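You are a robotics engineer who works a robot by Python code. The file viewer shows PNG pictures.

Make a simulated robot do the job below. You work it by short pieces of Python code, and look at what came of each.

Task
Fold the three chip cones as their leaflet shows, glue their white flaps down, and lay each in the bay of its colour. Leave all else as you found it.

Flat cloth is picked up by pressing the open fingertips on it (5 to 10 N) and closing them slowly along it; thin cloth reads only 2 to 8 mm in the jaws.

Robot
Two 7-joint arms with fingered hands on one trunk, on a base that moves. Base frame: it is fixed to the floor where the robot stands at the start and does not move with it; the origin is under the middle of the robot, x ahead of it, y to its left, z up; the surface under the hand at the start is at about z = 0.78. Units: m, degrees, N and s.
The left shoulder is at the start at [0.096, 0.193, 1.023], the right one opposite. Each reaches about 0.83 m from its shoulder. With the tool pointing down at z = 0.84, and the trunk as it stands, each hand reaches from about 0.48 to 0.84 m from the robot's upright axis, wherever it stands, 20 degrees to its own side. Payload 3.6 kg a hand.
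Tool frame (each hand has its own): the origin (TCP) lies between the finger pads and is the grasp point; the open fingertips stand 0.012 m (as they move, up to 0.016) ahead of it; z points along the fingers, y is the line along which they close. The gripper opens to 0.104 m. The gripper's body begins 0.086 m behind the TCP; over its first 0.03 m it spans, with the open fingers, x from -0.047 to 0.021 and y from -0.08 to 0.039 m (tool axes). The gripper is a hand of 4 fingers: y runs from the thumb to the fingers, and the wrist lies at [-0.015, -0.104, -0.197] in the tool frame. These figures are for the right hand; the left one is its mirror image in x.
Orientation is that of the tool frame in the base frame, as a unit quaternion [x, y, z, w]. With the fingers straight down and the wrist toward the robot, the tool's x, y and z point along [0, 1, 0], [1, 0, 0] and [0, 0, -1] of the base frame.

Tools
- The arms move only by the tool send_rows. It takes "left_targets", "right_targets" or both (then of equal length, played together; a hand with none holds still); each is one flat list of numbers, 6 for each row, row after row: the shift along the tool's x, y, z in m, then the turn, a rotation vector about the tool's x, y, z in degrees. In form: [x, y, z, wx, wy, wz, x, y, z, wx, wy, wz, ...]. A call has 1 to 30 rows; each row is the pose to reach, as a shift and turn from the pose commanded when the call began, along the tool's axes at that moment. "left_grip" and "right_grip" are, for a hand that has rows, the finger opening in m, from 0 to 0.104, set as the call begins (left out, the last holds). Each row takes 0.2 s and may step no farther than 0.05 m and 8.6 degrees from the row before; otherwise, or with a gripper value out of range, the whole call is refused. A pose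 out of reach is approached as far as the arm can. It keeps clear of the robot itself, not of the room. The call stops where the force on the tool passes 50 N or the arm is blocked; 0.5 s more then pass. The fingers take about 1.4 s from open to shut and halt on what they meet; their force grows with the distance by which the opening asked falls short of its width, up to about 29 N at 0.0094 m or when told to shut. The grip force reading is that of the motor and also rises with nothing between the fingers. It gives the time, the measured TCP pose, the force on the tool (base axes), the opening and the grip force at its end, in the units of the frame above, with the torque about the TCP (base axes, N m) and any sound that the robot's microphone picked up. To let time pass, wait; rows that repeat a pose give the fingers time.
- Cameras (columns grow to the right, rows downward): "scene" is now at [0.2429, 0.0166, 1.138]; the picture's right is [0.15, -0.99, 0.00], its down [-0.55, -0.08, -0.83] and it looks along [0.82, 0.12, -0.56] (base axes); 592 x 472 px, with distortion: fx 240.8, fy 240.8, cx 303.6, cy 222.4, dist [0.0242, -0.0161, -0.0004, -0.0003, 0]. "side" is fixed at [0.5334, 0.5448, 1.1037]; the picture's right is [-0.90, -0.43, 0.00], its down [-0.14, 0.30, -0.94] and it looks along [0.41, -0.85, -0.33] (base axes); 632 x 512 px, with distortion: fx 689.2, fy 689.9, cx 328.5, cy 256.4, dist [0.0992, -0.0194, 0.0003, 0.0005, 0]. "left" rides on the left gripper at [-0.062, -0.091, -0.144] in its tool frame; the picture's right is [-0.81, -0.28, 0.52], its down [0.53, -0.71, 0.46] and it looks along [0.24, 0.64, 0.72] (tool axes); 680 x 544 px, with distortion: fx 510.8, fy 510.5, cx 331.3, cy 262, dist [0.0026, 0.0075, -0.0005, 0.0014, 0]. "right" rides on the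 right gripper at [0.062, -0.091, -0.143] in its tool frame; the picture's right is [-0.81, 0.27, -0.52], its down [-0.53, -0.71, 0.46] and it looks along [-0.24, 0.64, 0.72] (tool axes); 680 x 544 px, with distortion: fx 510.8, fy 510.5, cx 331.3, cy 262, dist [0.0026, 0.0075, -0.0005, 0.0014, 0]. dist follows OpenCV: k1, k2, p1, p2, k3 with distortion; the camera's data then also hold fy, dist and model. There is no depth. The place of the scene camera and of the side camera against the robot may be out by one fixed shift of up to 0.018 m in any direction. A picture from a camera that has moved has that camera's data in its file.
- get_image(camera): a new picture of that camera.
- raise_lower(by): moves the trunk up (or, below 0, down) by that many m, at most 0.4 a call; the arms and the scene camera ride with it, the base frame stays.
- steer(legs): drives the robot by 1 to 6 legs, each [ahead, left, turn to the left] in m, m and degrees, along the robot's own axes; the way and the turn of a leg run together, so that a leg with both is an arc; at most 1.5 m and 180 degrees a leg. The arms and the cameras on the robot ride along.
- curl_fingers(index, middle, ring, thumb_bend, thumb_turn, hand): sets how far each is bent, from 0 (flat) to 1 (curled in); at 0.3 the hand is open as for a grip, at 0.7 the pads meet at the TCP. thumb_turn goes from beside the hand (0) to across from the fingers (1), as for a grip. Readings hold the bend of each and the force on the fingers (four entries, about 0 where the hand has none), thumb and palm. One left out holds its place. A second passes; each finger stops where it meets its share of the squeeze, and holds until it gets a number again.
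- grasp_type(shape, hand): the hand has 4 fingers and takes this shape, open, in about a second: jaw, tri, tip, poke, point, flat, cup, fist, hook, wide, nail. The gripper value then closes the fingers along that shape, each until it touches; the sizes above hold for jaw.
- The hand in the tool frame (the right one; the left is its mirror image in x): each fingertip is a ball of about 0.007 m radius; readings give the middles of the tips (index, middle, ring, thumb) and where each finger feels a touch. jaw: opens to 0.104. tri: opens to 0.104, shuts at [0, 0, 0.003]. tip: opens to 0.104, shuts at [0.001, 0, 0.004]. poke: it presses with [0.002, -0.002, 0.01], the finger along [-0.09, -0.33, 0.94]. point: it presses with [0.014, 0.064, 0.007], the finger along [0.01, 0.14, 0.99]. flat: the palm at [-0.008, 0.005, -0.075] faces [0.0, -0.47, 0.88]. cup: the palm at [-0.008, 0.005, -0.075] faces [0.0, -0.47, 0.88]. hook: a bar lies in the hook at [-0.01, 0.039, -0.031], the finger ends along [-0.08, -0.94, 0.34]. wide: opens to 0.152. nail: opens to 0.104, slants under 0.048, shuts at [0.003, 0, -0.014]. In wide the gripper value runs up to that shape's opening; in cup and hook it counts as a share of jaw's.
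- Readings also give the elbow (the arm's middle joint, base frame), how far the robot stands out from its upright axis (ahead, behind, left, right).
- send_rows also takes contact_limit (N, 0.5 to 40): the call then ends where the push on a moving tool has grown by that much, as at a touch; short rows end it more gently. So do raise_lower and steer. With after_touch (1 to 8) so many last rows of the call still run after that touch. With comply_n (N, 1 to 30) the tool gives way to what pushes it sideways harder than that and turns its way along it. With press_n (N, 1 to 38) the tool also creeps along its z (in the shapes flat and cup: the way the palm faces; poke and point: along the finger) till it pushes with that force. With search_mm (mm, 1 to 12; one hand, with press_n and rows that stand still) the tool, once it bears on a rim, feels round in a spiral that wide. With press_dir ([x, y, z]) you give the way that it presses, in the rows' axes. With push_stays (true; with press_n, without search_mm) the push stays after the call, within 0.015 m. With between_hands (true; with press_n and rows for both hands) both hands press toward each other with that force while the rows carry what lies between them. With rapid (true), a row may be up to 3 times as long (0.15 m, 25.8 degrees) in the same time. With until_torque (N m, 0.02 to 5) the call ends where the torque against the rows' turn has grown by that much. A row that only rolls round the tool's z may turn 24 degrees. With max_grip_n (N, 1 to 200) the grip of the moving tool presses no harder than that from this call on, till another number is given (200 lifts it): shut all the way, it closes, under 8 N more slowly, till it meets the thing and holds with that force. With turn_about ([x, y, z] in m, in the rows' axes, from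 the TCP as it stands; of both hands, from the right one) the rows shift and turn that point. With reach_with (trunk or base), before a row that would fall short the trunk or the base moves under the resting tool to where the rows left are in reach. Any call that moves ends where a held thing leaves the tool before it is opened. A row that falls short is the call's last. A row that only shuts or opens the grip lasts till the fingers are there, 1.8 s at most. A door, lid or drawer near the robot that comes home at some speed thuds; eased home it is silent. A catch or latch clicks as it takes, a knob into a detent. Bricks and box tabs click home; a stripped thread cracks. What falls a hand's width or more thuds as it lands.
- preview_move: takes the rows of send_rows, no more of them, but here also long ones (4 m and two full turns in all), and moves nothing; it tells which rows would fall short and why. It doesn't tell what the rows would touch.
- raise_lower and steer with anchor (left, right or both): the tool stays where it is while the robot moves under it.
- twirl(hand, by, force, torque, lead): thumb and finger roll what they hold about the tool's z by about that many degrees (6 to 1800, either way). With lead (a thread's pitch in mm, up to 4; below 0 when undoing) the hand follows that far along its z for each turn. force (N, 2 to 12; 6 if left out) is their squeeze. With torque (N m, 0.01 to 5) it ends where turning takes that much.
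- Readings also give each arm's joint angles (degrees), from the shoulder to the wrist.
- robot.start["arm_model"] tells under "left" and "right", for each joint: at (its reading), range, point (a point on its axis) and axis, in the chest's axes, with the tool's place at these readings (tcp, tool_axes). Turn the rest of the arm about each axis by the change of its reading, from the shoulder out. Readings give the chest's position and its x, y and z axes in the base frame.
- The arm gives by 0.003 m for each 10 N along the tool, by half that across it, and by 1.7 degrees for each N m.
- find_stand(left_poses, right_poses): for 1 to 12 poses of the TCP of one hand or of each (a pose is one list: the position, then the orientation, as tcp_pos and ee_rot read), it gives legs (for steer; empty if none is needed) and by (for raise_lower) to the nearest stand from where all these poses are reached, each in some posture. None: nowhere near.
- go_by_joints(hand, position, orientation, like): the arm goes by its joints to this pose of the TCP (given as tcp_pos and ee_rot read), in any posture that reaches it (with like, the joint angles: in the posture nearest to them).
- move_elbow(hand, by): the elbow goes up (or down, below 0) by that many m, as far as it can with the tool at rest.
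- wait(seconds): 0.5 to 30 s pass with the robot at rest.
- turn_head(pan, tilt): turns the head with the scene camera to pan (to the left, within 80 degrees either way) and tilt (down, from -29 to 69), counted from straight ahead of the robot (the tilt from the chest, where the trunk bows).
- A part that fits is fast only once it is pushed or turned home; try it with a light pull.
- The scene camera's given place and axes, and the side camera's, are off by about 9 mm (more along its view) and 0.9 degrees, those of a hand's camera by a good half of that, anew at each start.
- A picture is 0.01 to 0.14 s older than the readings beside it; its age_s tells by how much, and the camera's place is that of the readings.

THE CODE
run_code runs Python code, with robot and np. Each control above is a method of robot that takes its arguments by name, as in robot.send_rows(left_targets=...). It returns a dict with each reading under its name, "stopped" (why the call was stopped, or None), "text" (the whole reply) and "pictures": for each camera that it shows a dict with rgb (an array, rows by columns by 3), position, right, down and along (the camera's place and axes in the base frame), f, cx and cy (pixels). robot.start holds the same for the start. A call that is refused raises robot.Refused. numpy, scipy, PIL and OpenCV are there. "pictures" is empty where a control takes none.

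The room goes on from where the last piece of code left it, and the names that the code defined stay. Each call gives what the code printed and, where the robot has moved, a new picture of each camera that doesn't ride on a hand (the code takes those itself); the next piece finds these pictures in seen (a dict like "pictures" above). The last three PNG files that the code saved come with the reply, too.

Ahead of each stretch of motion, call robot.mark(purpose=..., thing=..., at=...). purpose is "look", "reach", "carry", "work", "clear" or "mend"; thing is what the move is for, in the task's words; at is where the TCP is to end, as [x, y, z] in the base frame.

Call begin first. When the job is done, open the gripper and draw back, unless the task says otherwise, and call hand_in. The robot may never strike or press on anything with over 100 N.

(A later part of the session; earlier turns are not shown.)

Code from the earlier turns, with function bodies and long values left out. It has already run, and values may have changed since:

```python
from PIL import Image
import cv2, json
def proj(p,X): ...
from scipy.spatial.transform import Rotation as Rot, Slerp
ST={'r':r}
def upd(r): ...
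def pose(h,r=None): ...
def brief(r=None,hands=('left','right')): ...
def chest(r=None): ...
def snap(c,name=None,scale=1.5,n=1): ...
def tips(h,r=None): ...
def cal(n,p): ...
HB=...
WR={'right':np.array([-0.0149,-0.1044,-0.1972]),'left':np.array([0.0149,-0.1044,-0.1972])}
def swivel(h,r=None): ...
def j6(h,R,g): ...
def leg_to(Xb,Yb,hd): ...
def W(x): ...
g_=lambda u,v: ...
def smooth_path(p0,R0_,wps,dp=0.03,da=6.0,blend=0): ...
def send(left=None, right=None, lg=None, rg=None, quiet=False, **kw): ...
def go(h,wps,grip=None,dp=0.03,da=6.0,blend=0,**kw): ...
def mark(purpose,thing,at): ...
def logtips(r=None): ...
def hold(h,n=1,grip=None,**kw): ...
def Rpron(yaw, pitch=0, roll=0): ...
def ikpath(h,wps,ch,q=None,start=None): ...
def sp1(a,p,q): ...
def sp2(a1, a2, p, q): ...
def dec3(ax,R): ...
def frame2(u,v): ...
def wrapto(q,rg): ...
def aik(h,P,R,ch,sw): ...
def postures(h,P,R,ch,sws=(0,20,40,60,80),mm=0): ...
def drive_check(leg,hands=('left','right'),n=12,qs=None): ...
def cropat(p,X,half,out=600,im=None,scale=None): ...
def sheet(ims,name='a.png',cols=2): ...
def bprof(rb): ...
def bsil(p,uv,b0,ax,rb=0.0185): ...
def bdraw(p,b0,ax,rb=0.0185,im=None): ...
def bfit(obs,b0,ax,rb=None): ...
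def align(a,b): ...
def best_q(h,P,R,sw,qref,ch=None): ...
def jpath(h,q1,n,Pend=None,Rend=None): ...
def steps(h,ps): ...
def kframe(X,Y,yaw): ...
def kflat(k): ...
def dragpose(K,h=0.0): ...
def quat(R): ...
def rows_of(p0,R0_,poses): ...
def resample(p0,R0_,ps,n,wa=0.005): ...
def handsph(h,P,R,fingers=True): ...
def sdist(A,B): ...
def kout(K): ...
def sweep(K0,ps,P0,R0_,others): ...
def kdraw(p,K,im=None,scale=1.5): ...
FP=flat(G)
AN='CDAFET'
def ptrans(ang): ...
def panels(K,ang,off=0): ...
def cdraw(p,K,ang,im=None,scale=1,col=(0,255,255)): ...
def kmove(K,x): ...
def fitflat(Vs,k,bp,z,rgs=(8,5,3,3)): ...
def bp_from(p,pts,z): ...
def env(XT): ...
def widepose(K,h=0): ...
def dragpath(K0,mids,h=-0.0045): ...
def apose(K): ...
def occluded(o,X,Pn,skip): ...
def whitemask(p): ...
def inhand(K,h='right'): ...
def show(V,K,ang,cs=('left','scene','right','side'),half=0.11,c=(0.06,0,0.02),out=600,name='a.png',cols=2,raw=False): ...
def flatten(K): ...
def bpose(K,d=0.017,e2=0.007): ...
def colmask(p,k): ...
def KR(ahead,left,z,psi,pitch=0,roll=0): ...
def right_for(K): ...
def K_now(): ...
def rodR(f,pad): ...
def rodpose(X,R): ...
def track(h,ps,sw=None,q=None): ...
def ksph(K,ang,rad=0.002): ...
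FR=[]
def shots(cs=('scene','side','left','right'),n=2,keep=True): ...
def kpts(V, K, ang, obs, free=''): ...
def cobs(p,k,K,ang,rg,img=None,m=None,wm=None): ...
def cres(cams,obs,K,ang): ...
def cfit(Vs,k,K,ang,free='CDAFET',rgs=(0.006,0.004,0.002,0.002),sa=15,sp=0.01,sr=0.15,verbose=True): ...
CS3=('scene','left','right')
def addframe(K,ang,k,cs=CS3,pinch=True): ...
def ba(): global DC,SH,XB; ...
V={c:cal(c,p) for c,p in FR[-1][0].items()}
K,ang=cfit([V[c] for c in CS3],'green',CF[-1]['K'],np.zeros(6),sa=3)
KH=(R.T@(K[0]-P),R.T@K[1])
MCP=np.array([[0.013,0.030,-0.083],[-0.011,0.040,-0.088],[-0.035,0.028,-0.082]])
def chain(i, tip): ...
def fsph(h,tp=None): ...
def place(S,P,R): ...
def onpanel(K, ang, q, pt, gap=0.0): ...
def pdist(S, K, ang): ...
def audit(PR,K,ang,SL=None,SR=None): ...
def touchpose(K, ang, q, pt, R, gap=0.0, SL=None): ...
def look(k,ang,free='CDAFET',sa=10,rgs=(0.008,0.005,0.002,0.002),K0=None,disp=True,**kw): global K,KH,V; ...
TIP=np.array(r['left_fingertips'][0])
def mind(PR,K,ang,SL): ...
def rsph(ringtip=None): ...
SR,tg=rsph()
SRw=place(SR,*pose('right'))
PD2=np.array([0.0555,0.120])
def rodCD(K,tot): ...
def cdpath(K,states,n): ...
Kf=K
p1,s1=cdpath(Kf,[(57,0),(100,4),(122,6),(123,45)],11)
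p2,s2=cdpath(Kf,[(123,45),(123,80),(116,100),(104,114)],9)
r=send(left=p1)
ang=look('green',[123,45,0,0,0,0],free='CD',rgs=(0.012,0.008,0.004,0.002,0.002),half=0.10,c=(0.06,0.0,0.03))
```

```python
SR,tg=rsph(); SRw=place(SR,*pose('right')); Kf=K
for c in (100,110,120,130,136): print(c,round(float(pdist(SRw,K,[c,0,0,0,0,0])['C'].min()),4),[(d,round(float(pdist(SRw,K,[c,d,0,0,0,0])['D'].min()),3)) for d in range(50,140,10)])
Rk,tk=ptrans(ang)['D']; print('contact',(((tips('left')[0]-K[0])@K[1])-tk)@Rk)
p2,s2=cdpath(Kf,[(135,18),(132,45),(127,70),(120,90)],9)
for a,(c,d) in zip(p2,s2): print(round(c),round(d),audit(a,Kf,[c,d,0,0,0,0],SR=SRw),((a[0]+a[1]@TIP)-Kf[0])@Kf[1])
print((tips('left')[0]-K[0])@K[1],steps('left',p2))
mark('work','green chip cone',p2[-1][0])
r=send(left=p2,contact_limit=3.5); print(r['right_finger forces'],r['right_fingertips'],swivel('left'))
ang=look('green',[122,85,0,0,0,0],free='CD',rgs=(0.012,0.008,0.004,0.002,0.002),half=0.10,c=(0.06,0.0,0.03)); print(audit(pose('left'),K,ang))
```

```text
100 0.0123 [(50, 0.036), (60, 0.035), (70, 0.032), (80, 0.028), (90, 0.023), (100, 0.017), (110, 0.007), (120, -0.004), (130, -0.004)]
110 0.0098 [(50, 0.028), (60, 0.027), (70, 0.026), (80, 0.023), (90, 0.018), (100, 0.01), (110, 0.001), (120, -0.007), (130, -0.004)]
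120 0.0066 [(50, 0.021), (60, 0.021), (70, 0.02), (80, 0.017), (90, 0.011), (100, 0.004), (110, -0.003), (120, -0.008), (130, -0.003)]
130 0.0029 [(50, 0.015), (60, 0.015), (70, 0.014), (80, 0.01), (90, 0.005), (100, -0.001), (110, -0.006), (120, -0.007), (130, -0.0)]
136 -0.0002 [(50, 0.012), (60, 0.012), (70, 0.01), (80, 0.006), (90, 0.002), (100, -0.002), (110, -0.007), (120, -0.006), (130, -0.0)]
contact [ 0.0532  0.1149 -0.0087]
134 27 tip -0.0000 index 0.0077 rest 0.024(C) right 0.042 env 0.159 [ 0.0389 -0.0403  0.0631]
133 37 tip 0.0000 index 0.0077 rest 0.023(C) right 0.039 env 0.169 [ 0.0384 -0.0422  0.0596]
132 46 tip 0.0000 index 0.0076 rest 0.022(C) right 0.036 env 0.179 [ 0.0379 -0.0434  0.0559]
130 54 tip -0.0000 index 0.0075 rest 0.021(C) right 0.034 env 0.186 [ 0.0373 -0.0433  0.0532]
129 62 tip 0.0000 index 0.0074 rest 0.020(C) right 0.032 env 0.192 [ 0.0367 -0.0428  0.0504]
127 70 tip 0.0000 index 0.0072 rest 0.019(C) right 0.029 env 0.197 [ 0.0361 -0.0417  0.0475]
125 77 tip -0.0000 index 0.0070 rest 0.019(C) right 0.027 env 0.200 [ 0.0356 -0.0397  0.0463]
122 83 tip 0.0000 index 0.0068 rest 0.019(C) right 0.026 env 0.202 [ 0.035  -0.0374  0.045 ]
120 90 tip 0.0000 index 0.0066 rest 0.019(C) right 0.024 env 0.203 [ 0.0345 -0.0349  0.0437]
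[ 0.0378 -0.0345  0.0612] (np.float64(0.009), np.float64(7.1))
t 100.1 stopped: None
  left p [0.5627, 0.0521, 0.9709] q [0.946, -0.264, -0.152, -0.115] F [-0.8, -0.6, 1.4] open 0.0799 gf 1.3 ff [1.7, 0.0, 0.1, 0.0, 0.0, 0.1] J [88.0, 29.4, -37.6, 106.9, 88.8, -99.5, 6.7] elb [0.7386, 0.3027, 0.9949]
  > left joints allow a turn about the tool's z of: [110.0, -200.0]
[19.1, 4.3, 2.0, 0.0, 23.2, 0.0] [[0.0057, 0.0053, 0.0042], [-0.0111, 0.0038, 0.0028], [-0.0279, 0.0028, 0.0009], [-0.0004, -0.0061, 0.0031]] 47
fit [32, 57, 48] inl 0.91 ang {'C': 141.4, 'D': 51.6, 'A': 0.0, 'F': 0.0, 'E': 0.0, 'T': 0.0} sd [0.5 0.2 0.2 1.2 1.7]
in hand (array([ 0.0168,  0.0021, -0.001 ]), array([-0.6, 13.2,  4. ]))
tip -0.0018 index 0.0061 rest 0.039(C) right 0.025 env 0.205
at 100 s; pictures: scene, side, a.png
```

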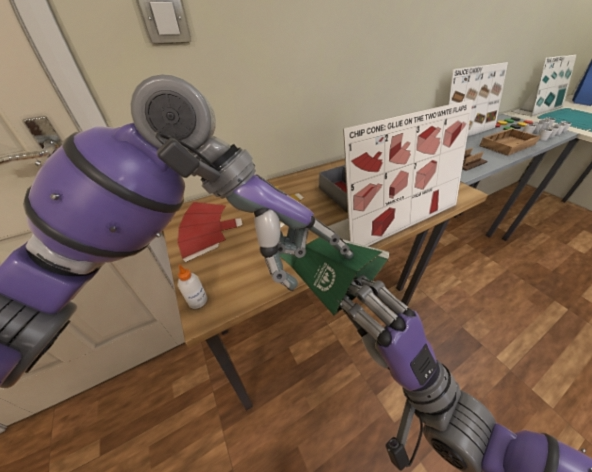

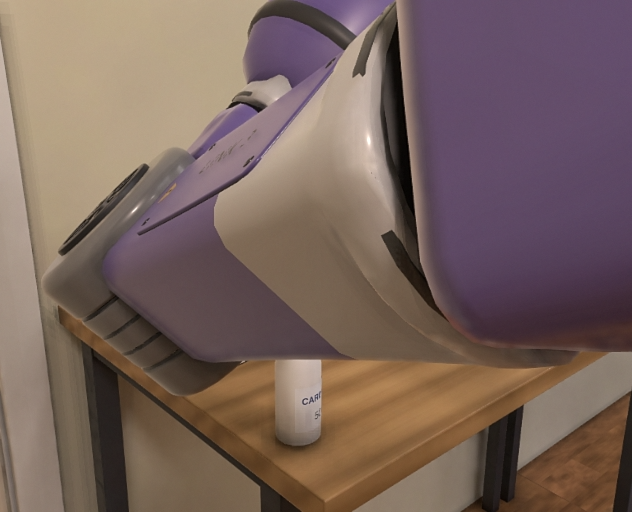

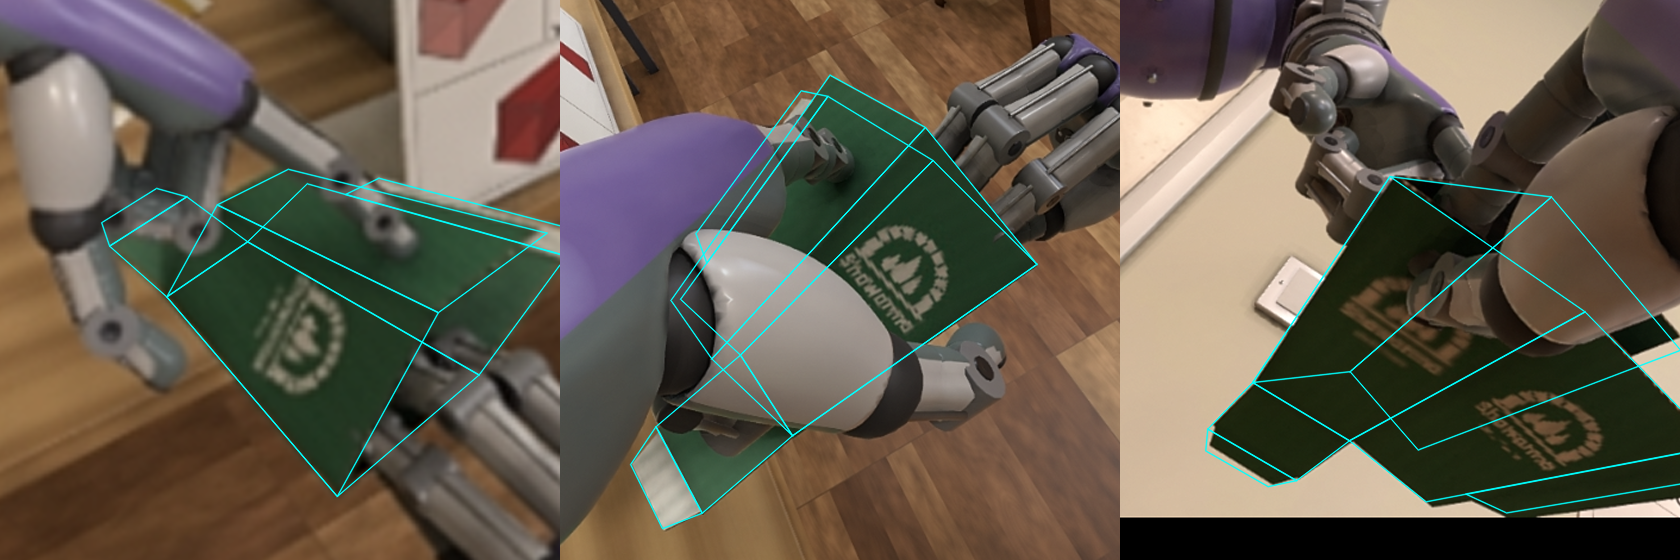

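```python
RODD=(TIP-np.array([-0.0125,0.019,-0.066])); RODD/=np.linalg.norm(RODD); print(RODD)
def edgepose(K,ang,q,i,j,t,R,over=0.012,gap=0.0,side=None):
    # the finger's side lies on the edge i-j of panel q, its tip 'over' beyond it
    Q=panels(K,ang,-0.0007)[q]; X=Q[i]+(Q[j]-Q[i])*t; f=R@RODD; n=np.cross(f,Q[j]-Q[i]); n/=np.linalg.norm(n)
    out=X-Q.mean(0); nn=K[1]@ptrans(ang)[q][0][:,2]
    if n@(out/np.linalg.norm(out)-nn)<0: n=-n
    return rodpose(X+f*over+n*(0.0083+gap),R)
SR,tg=rsph(); SRw=place(SR,*pose('right')); Kf=K; SL=fsph('left')
def scorepose(PR,K,ang,SRw,skip=0):
    S,tag=SL; S=place(S,*PR); d=np.min(list(pdist(S,K,ang).values()),0); return min(d[tag>0].min(),sdist(S,SRw))
states=[(138,58),(125,72),(105,90),(88,106),(72,120),(58,134),(48,144)]
qc=np.array(ST['r']['left_joint angles']); res=[]
for fx in (-0.2,-0.4,-0.6,-0.9):
  for pad in [(-1,0.3,0),(-1,1,0),(-0.3,1,0),(0.3,1,0),(1,1,0),(1,0.3,0)]:
    R=rodR(Kf[1]@np.array([fx,-0.5,-0.87]),Kf[1]@np.array(pad,float)); prs=[edgepose(Kf,[c,d,0,0,0,0],'D',3,2,0.45,R) for c,d in states]
    sc_=min(scorepose(p,Kf,[c,d,0,0,0,0],SRw) for p,(c,d) in zip(prs,states))
    mg=min(max([m for sw in (40,60,80) for q,m in aik('left',*p,chest(),sw) if q[5]<0] or [-99]) for p in (prs[0],prs[-1]))
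    res.append((round(sc_,3),round(mg),fx,pad,round(np.degrees(Rot.from_matrix(pose('left')[1].T@R).magnitude()))))
for x in res: print(x)
print([round(float(pdist(SRw,Kf,[c,d,0,0,0,0])['D'].min()),3) for c,d in states])
```

```text
[0.0046 0.8822 0.4709]
(np.float64(0.013), 34, -0.2, (-1, 0.3, 0), 82)
(np.float64(0.01), 38, -0.2, (-1, 1, 0), 58)
(np.float64(0.011), 31, -0.2, (-0.3, 1, 0), 33)
(np.float64(0.014), 28, -0.2, (0.3, 1, 0), 16)
(np.float64(0.008), 30, -0.2, (1, 1, 0), 43)
(np.float64(0.02), 25, -0.2, (1, 0.3, 0), 71)
(np.float64(0.015), 30, -0.4, (-1, 0.3, 0), 83)
(np.float64(0.01), 32, -0.4, (-1, 1, 0), 60)
(np.float64(0.009), 27, -0.4, (-0.3, 1, 0), 37)
(np.float64(0.013), 28, -0.4, (0.3, 1, 0), 13)
(np.float64(0.0), 34, -0.4, (1, 1, 0), 36)
(np.float64(0.01), 32, -0.4, (1, 0.3, 0), 68)
(np.float64(0.01), 23, -0.6, (-1, 0.3, 0), 84)
(np.float64(0.009), 24, -0.6, (-1, 1, 0), 62)
(np.float64(0.005), 21, -0.6, (-0.3, 1, 0), 42)
(np.float64(0.009), 23, -0.6, (0.3, 1, 0), 19)
(np.float64(-0.005), 32, -0.6, (1, 1, 0), 32)
(np.float64(0.005), 39, -0.6, (1, 0.3, 0), 66)
(np.float64(0.003), 12, -0.9, (-1, 0.3, 0), 85)
(np.float64(0.002), 11, -0.9, (-1, 1, 0), 65)
(np.float64(-0.002), 10, -0.9, (-0.3, 1, 0), 49)
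(np.float64(-0.001), 13, -0.9, (0.3, 1, 0), 31)
(np.float64(-0.008), 24, -0.9, (1, 1, 0), 31)
(np.float64(0.006), 43, -0.9, (1, 0.3, 0), 64)
[0.014, 0.02, 0.024, 0.022, 0.016, 0.012, 0.014]
at 100 s; pictures: none, as the robot has not moved
```

```python
Rh=rodR(Kf[1]@np.array([-0.2,-0.5,-0.87]),Kf[1]@np.array([0.3,1,0]))
PL,RL=pose('left'); sl=Slerp([0,1],Rot.from_matrix(np.array([RL,Rh])))
eD=FP['D'][3]+(FP['D'][2]-FP['D'][3])*0.45; c0=np.array([0.053,0.108])
p3=[touchpose(Kf,[140,d,0,0,0,0],'D',c0+(eD-c0)*t,sl(t).as_matrix()) for t,d in ((0.35,53),(0.7,54),(1.0,55))]
p3+=[edgepose(Kf,[139,57,0,0,0,0],'D',3,2,0.45,Rh,o) for o in (0.002,0.012)]
st=[(132,65),(125,72),(115,81),(105,90),(96,98),(88,106)]
p3+=[edgepose(Kf,[c,d,0,0,0,0],'D',3,2,0.45,Rh,0.014) for c,d in st]
for a,(c,d) in zip(p3,[(140,54)]*3+[(139,57)]*2+st): print(audit(a,Kf,[c,d,0,0,0,0],SR=SRw),((a[0]+a[1]@TIP)-Kf[0])@Kf[1])
print(steps('left',p3))
mark('work','green chip cone',p3[-1][0])
r=send(left=p3,contact_limit=4); print(r['right_finger forces'],r['right_fingertips'],swivel('left'))
ang=look('green',[90,100,0,0,0,0],free='CD',rgs=(0.014,0.01,0.005,0.002,0.002),half=0.10,c=(0.06,0.0,0.03)); print(audit(pose('left'),K,ang))
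```

```text
tip 0.0005 index 0.0084 rest 0.033(C) right 0.039 env 0.182 [ 0.0461 -0.0506  0.0408]
tip 0.0000 index 0.0079 rest 0.032(D) right 0.048 env 0.165 [ 0.0542 -0.0615  0.0354]
tip -0.0009 index 0.0068 rest 0.033(C) right 0.057 env 0.150 [ 0.061  -0.0707  0.0303]
tip -0.0011 index 0.0034 rest 0.024(C) right 0.057 env 0.145 [ 0.0611 -0.0753  0.0225]
tip 0.0044 index 0.0045 rest 0.014(C) right 0.051 env 0.141 [ 0.0592 -0.0803  0.014 ]
tip 0.0065 index 0.0054 rest 0.013(C) right 0.052 env 0.145 [ 0.0578 -0.0764  0.0161]
tip 0.0077 index 0.0053 rest 0.015(C) right 0.051 env 0.150 [ 0.057  -0.0713  0.0203]
tip 0.0074 index 0.0052 rest 0.017(C) right 0.047 env 0.158 [ 0.0559 -0.0634  0.0262]
tip 0.0071 index 0.0050 rest 0.017(C) right 0.044 env 0.167 [ 0.0549 -0.0547  0.0305]
tip 0.0069 index 0.0048 rest 0.017(C) right 0.041 env 0.175 [ 0.0539 -0.0465  0.0332]
tip 0.0067 index 0.0046 rest 0.017(C) right 0.039 env 0.182 [ 0.053  -0.0388  0.0337]
(np.float64(0.026), np.float64(5.7))
t 105.6 stopped: None
  left p [0.5945, 0.0394, 0.9776] q [0.935, -0.281, -0.048, -0.209] F [0.1, 0.6, 1.2] open 0.092 gf 0.9 ff [0.7, 0.4, 0.1, 0.0, 0.0, 0.0] J [106.2, 30.0, -57.9, 97.0, 92.2, -100.6, 1.5] elb [0.7525, 0.2754, 1.0727]
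  > left joints allow a turn about the tool's z of: [80.0, -170.0]
[15.3, 3.9, 3.4, 0.1, 23.4, 0.0] [[0.0057, 0.0053, 0.0042], [-0.0111, 0.0038, 0.0028], [-0.0282, 0.0023, 0.0014], [-0.0004, -0.0061, 0.0031]] 64
fit [26, 35, 54] inl 0.95 ang {'C': 85.4, 'D': 93.3, 'A': 0.0, 'F': 0.0, 'E': 0.0, 'T': 0.0} sd [0.4 0.2 0.2 1.1 1.3]
in hand (array([ 0.0163,  0.0037, -0.0028]), array([-0.1, 10.6,  7. ]))
tip 0.0223 index 0.0114 rest 0.010(D) right 0.039 env 0.181
at 106 s; pictures: scene, side, a.png
```

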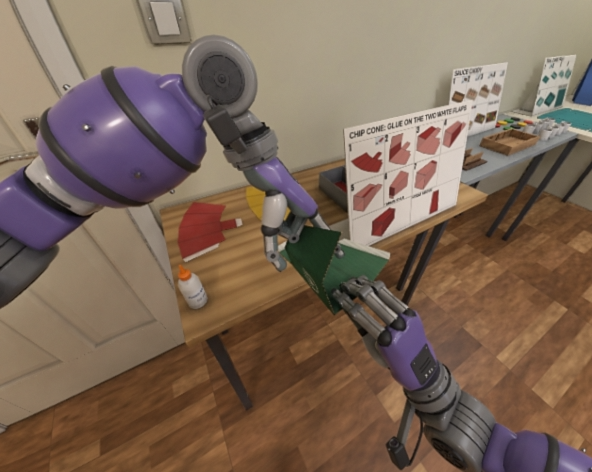

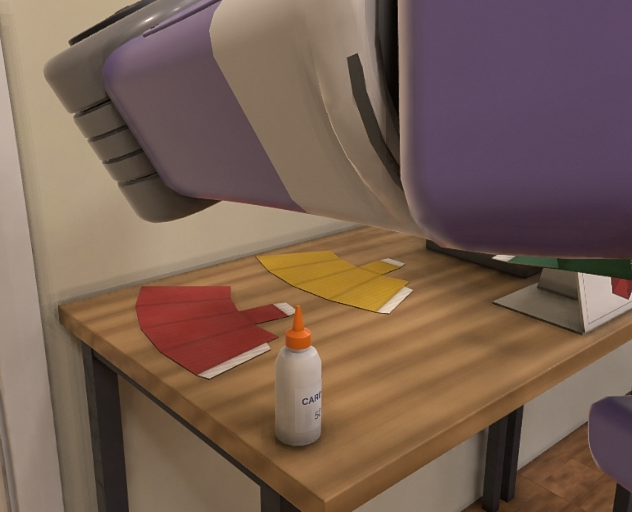

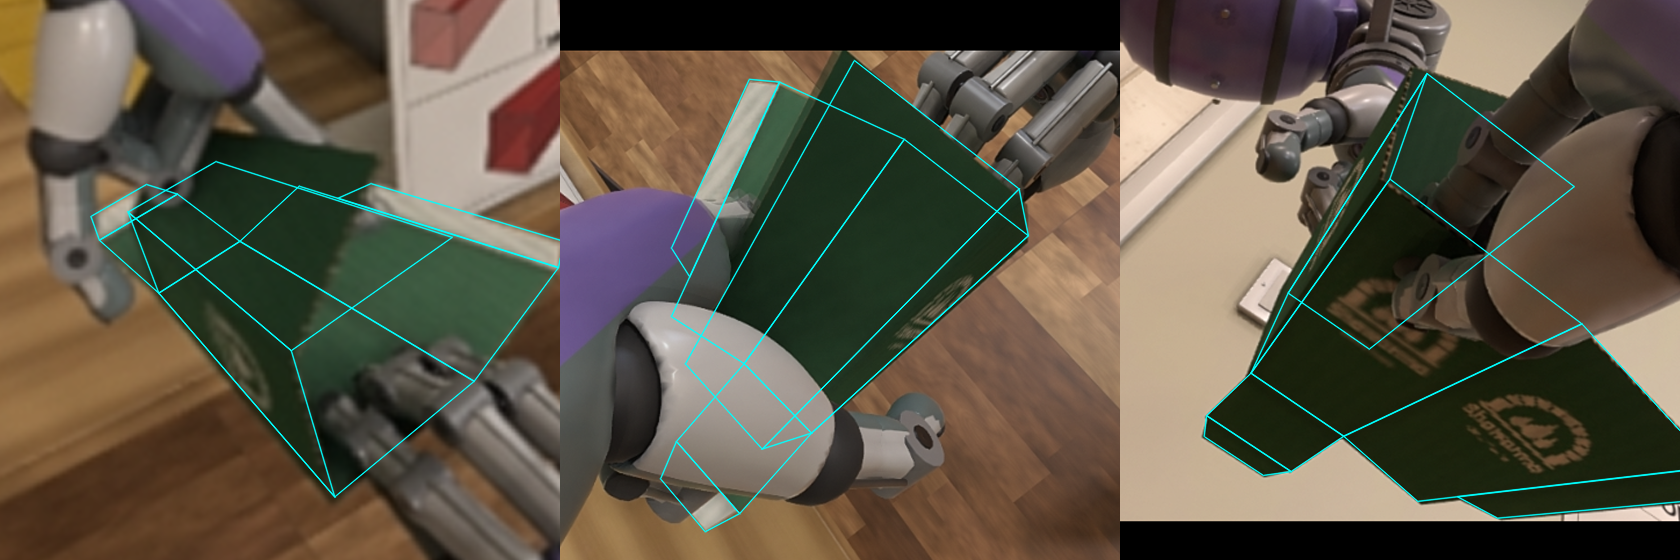

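```python
def silscore(Vs,masks,K,ang):
    Pn=panels(K,ang); s=0
    for p,(m,roi,hm) in zip(Vs,masks):
        im=np.zeros(m.shape,np.uint8)
        for k,Q in Pn.items():
            if ((Q-p['position'])@p['along']).min()<0.02: continue
            cv2.fillConvexPoly(im,(np.clip(proj(p,Q),-3000,3000)*8).astype(np.int32),1,shift=4)
        im=im>0; a=((K[0]+K[1][:,0]*0.06-p['position'])@p['along']/p['f']*2)**2*1e6
        s+=a*((m&roi&~im).sum()+0.6*(im&~m&~hm).sum())
    return s
def mkmasks(Vs,k,K):
    o=[]
    for p in Vs:
        m=colmask(p,k)[::2,::2]; roi=np.zeros(m.shape,np.uint8); c=K[0]+K[1]@np.array([0.07,0,0.03]); z=(c-p['position'])@p['along']
        cv2.circle(roi,tuple((proj(p,c)[0]/2).astype(int).tolist()),int(0.14*p['f']/z/2),1,-1)
        hm=np.zeros(m.shape,np.uint8)
        for h in ('left','right'):
            for s in place(fsph(h)[0],*pose(h)):
                zz=(s[:3]-p['position'])@p['along']
                if 0.03<zz<z+0.03: cv2.circle(hm,tuple(np.clip(proj(p,s[:3])[0]/2,-5000,5000).astype(int).tolist()),int(min(s[3],0.02)*p['f']/zz/2)+1,1,-1)
        o.append((m,roi>0,(hm>0)|whitemask(p)[::2,::2]&False))
    return o
def coarse(V,k,K,ang,grid):
    Vs=[V[c] for c in CS3]; ms=mkmasks(Vs,k,K); import itertools; res=[]
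    for vals in itertools.product(*grid.values()):
        a=np.array(ang,float)
        for q,v in zip(grid,vals): a[AN.index(q)]=v
        res.append((silscore(Vs,ms,K,a),a))
    res.sort(key=lambda x:x[0]); print('coarse',[(round(s),a.round().tolist()) for s,a in res[:3]]); return res[0][1]
def relook(k,ang,grid,free,disp=True,**kw):
    global K,KH
    a=coarse(V,k,K,ang,grid); K,a=cfit([V[c] for c in CS3],k,K,a,free=free,sa=8,rgs=(0.005,0.003,0.002,0.002)); P,R=pose('right'); KH=(R.T@(K[0]-P),R.T@K[1]); print('in hand',inhand(K))
    if disp: show(V,K,a,cs=CS3,cols=3,out=560,**kw)
    return a
ang=relook('green',ang,dict(C=range(60,120,5),D=range(20,100,6)),'CD',half=0.10,c=(0.06,0.0,0.04)); print(audit(pose('left'),K,ang))
```

```text
coarse [(3548, [85.0, 68.0, 0.0, 0.0, 0.0, 0.0]), (3596, [85.0, 62.0, 0.0, 0.0, 0.0, 0.0]), (3600, [85.0, 74.0, 0.0, 0.0, 0.0, 0.0])]
fit [30, 39, 56] inl 0.93 ang {'C': 88.5, 'D': 65.8, 'A': 0.0, 'F': 0.0, 'E': 0.0, 'T': 0.0} sd [0.5 0.2 0.2 1.1 1.7]
in hand (array([ 0.0163,  0.0033, -0.0029]), array([-0.2, 10.7,  6.8]))
tip 0.0274 index 0.0026 rest 0.002(D) right 0.039 env 0.181
at 106 s; pictures: a.png
```

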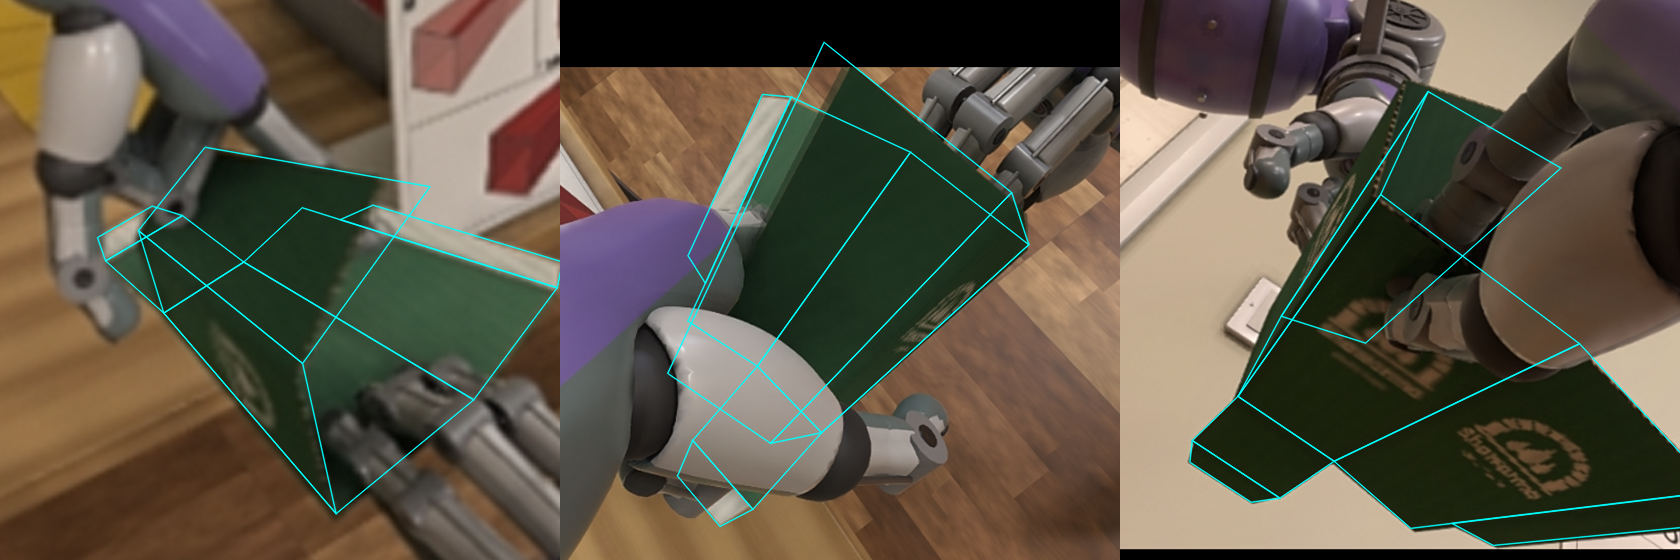

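```python
def raws(half=0.09,c=(0.05,0,0.04),out=800,cs=CS3,name='a.png',gain=1.0):
    global CR
    CR={q:cropat(V[q],K[0]+K[1]@np.array(c),half,out) for q in cs}
    sheet([np.clip(255*(CR[q]['rgb']/255.)**(1/gain),0,255).astype(np.uint8) for q in cs],name,cols=min(len(cs),3) if out<=640 else 2)
raws(out=640,gain=1.5)
```

```text
at 106 s; pictures: a.png
```

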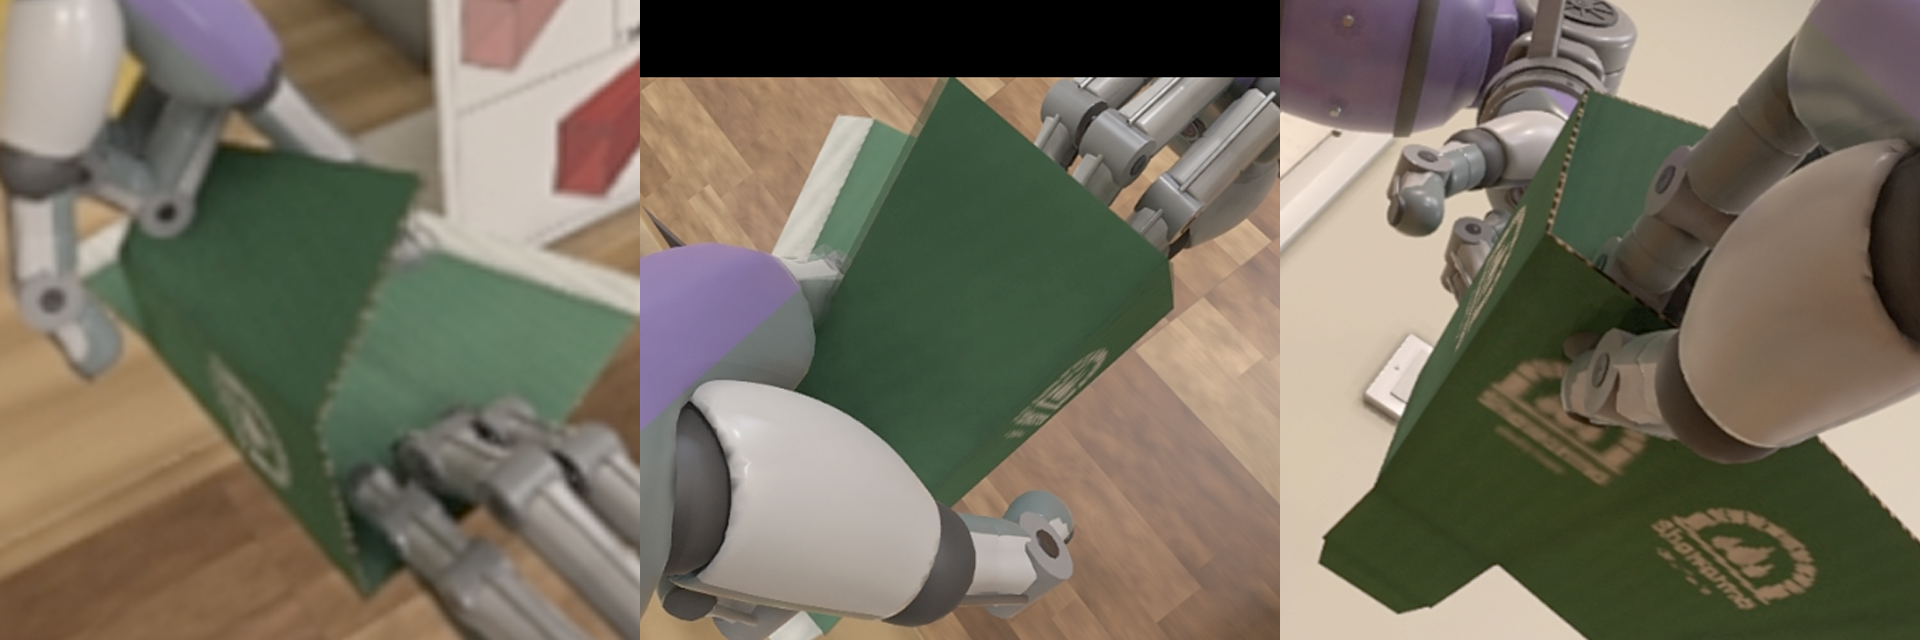

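```python
def shots(cs=('scene','left','right'),n=2,keep=True):
    for c in cs[-1:]*3: robot.get_image(camera=c)
    raw={c:snap(c,None,1,1) for c in cs}
    if keep: FR.append((raw,{k:v for k,v in ST['r'].items() if k!='pictures'})); del FR[:-30]
    return {c:cal(c,p) for c,p in raw.items()}
Vold=V; V=shots()
print([(c,(V[c]['position']-Vold[c]['position']).round(4),V[c]['age_s']) for c in CS3])
ang=relook('green',ang,dict(C=range(60,100,4),D=range(40,90,4)),'CD',half=0.10,c=(0.06,0.0,0.04)); print(audit(pose('left'),K,ang))
```

```text
[('scene', array([0., 0., 0.]), 0.018), ('left', array([ 0.0001, -0.    ,  0.0002]), 0.034), ('right', array([0., 0., 0.]), 0.038)]
coarse [(3649, [84.0, 72.0, 0.0, 0.0, 0.0, 0.0]), (3681, [84.0, 76.0, 0.0, 0.0, 0.0, 0.0]), (3690, [88.0, 76.0, 0.0, 0.0, 0.0, 0.0])]
fit [26, 36, 57] inl 0.93 ang {'C': 78.9, 'D': 65.6, 'A': 0.0, 'F': 0.0, 'E': 0.0, 'T': 0.0} sd [0.4 0.2 0.2 0.9 2.3]
in hand (array([ 0.016 ,  0.0034, -0.0034]), array([-0.3, 10.8,  7.1]))
tip 0.0272 index 0.0060 rest -0.005(D) right 0.039 env 0.181
at 106 s; pictures: a.png
```

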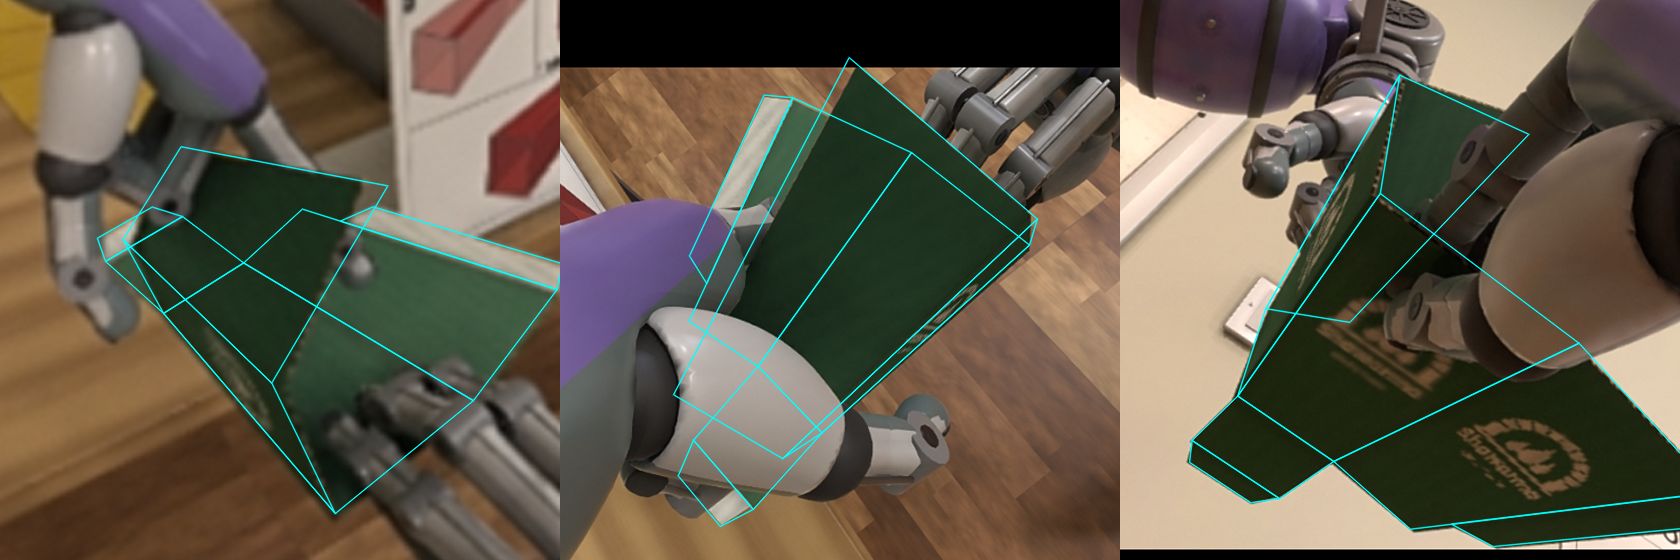

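```python
print(r['left_fingertips'],r['left_bend'])
r=upd(robot.wait(seconds=0.5)); brief(); print(r['left_fingertips'],r['left_bend'])
V=shots(); raws(out=640,gain=1.5)
```

```text
[[-0.01, 0.1019, -0.0331], [0.0094, -0.0055, -0.0572], [0.0241, -0.0101, -0.0628], [-0.0246, 0.0015, -0.0024]] [0.0, 1.0, 1.0, 0.82, 0.84]
t 106.7 stopped: None
  left p [0.5965, 0.0402, 0.9782] q [0.936, -0.28, -0.051, -0.209] F [2.5, -0.2, 1.7] open 0.0876 gf 1.8 ff [1.3, 2.5, 0.1, 0.1, 0.0, 0.0] J [106.3, 30.0, -57.8, 96.9, 92.2, -100.6, 1.6] elb [0.7525, 0.2754, 1.0727]
  right p [0.4976, 0.0093, 0.9377] q [0.497, 0.483, 0.408, 0.595] F [-2.3, 0.5, -1.5] open 0.0 gf 21.5 ff [14.5, 3.9, 4.1, 0.0, 24.8, 0.0] J [37.7, 44.6, -48.5, 112.2, 31.5, 47.1, -9.5] elb [0.0246, 0.0633, 0.8974]
[[-0.0099, 0.0987, -0.0285], [0.0099, -0.0051, -0.0559], [0.0241, -0.0101, -0.0628], [-0.0246, 0.0015, -0.0024]] [0.0, 0.99, 1.0, 0.82, 0.84]
at 107 s; pictures: scene, side, a.png
```

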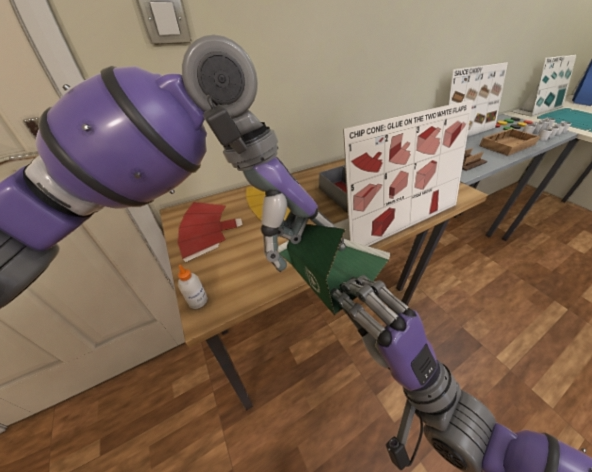

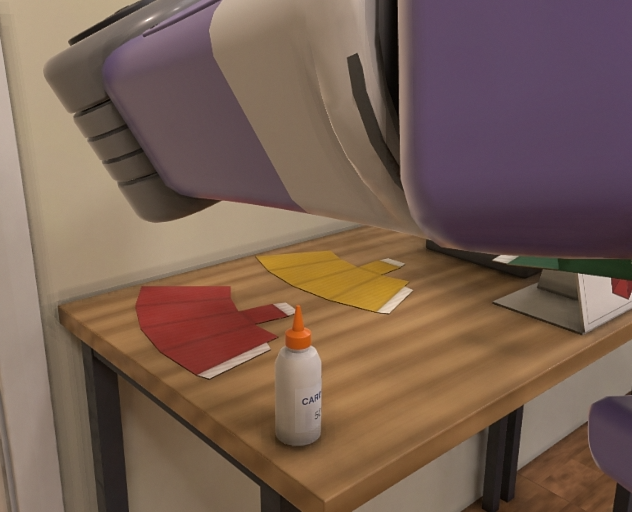

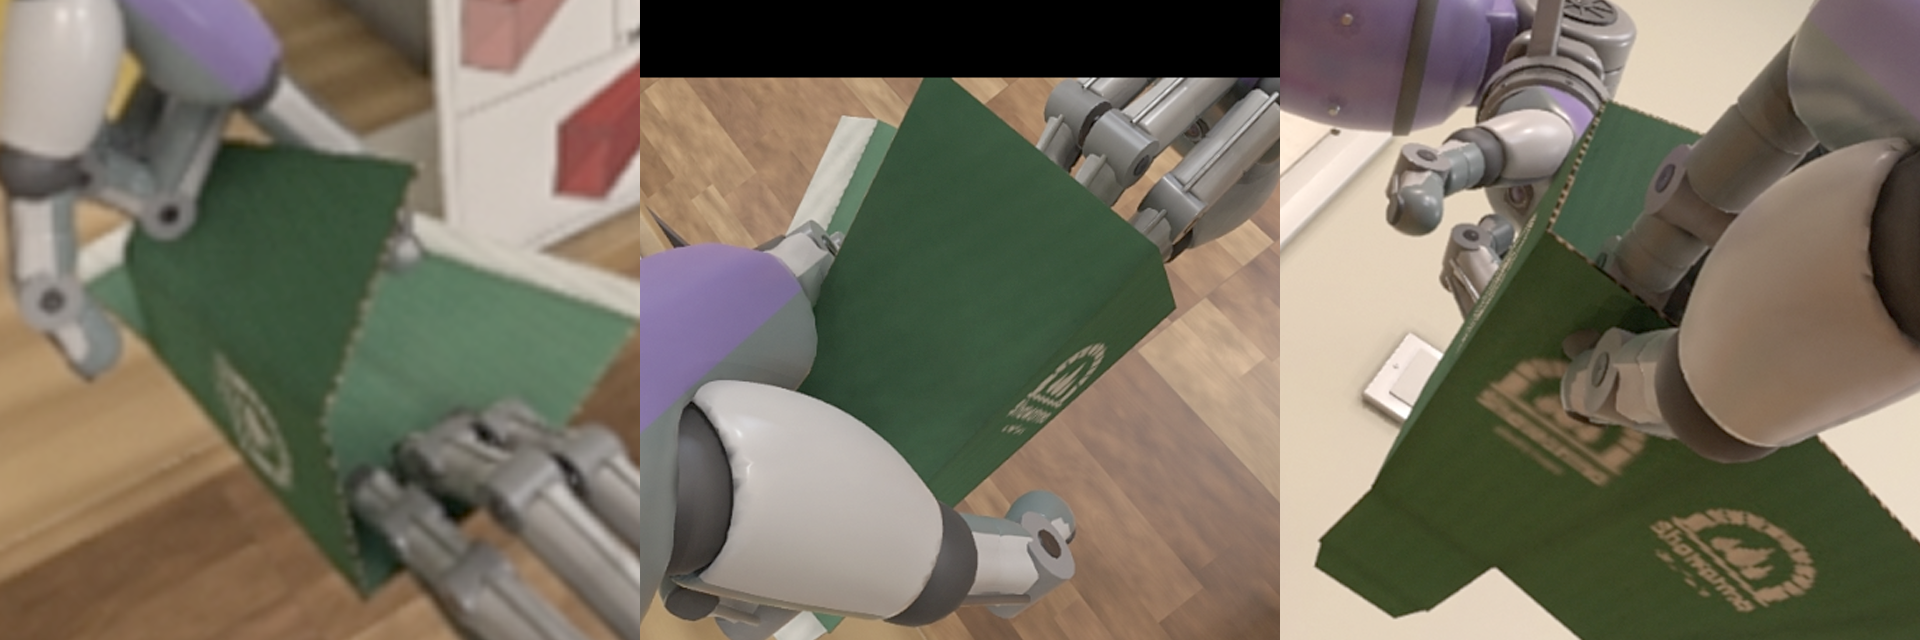

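```python
import inspect
print(FP)
V=shots(CS3); raws(gain=1.5)
```

```text
{'B': array([[ 0.    , -0.0332],
       [ 0.1142, -0.0212],
       [ 0.1142,  0.0212],
       [ 0.    ,  0.0332]]), 'C': array([[0.    , 0.0332],
       [0.1142, 0.0212],
       [0.123 , 0.0627],
       [0.0138, 0.0981]]), 'D': array([[0.0138, 0.0981],
       [0.123 , 0.0627],
       [0.1402, 0.1015],
       [0.0407, 0.1588]]), 'A': array([[ 0.0138, -0.0981],
       [ 0.123 , -0.0627],
       [ 0.1142, -0.0212],
       [ 0.    , -0.0332]]), 'F': array([[ 0.0213, -0.1115],
       [ 0.1012, -0.0855],
       [ 0.1045, -0.0687],
       [ 0.0138, -0.0981]]), 'E': array([[ 0.1142, -0.0212],
       [ 0.1591, -0.0212],
       [ 0.1591,  0.0212],
       [ 0.1142,  0.0212]]), 'T': array([[ 0.1591, -0.0212],
       [ 0.1753, -0.0153],
       [ 0.1753,  0.0153],
       [ 0.1591,  0.0212]])}
at 107 s; pictures: a.png
```

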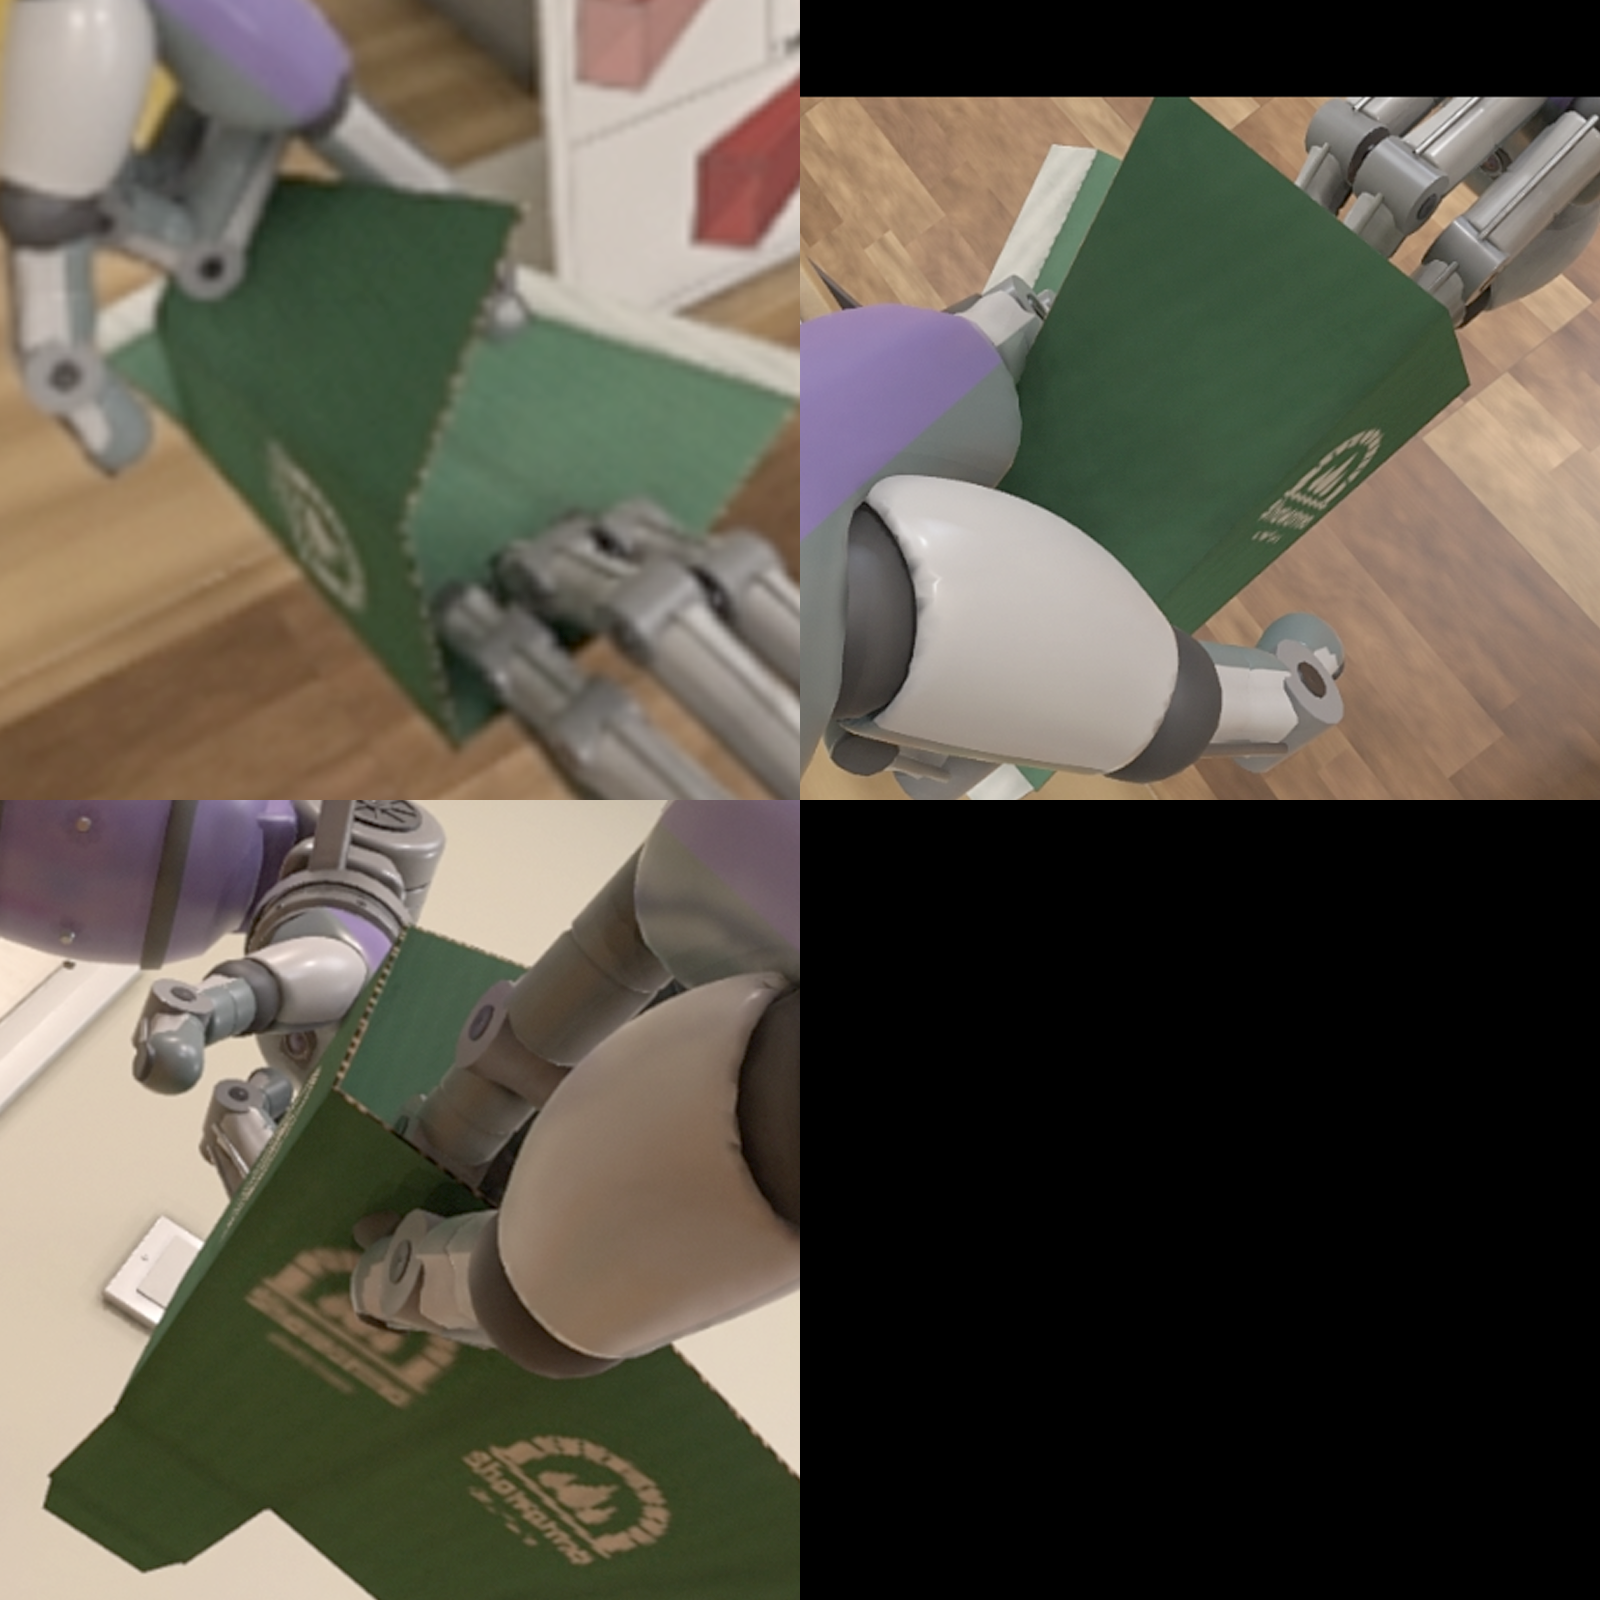

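```python
print(MCP,HB,WR)
im=[cv2.resize(V['scene']['rgb'],None,fx=2,fy=2,interpolation=cv2.INTER_CUBIC)]
Image.fromarray(im[0]).save('b.png')
p=robot.get_image(camera='side')['pictures']['side']; Image.fromarray(p['rgb']).save('c.png')
```

```text
[[ 0.013  0.03  -0.083]
 [-0.011  0.04  -0.088]
 [-0.035  0.028 -0.082]] [[-0.012 -0.045 -0.125  0.04 ]
 [-0.012 -0.01  -0.105  0.034]
 [-0.025  0.015 -0.088  0.022]
 [ 0.003  0.018 -0.088  0.02 ]
 [ 0.003 -0.05  -0.07   0.018]
 [ 0.066 -0.104 -0.158  0.024]
 [ 0.03  -0.09  -0.15   0.015]
 [-0.015 -0.071 -0.153  0.042]] {'right': array([-0.0149, -0.1044, -0.1972]), 'left': array([ 0.0149, -0.1044, -0.1972])}
at 107 s; pictures: b.png, c.png
```

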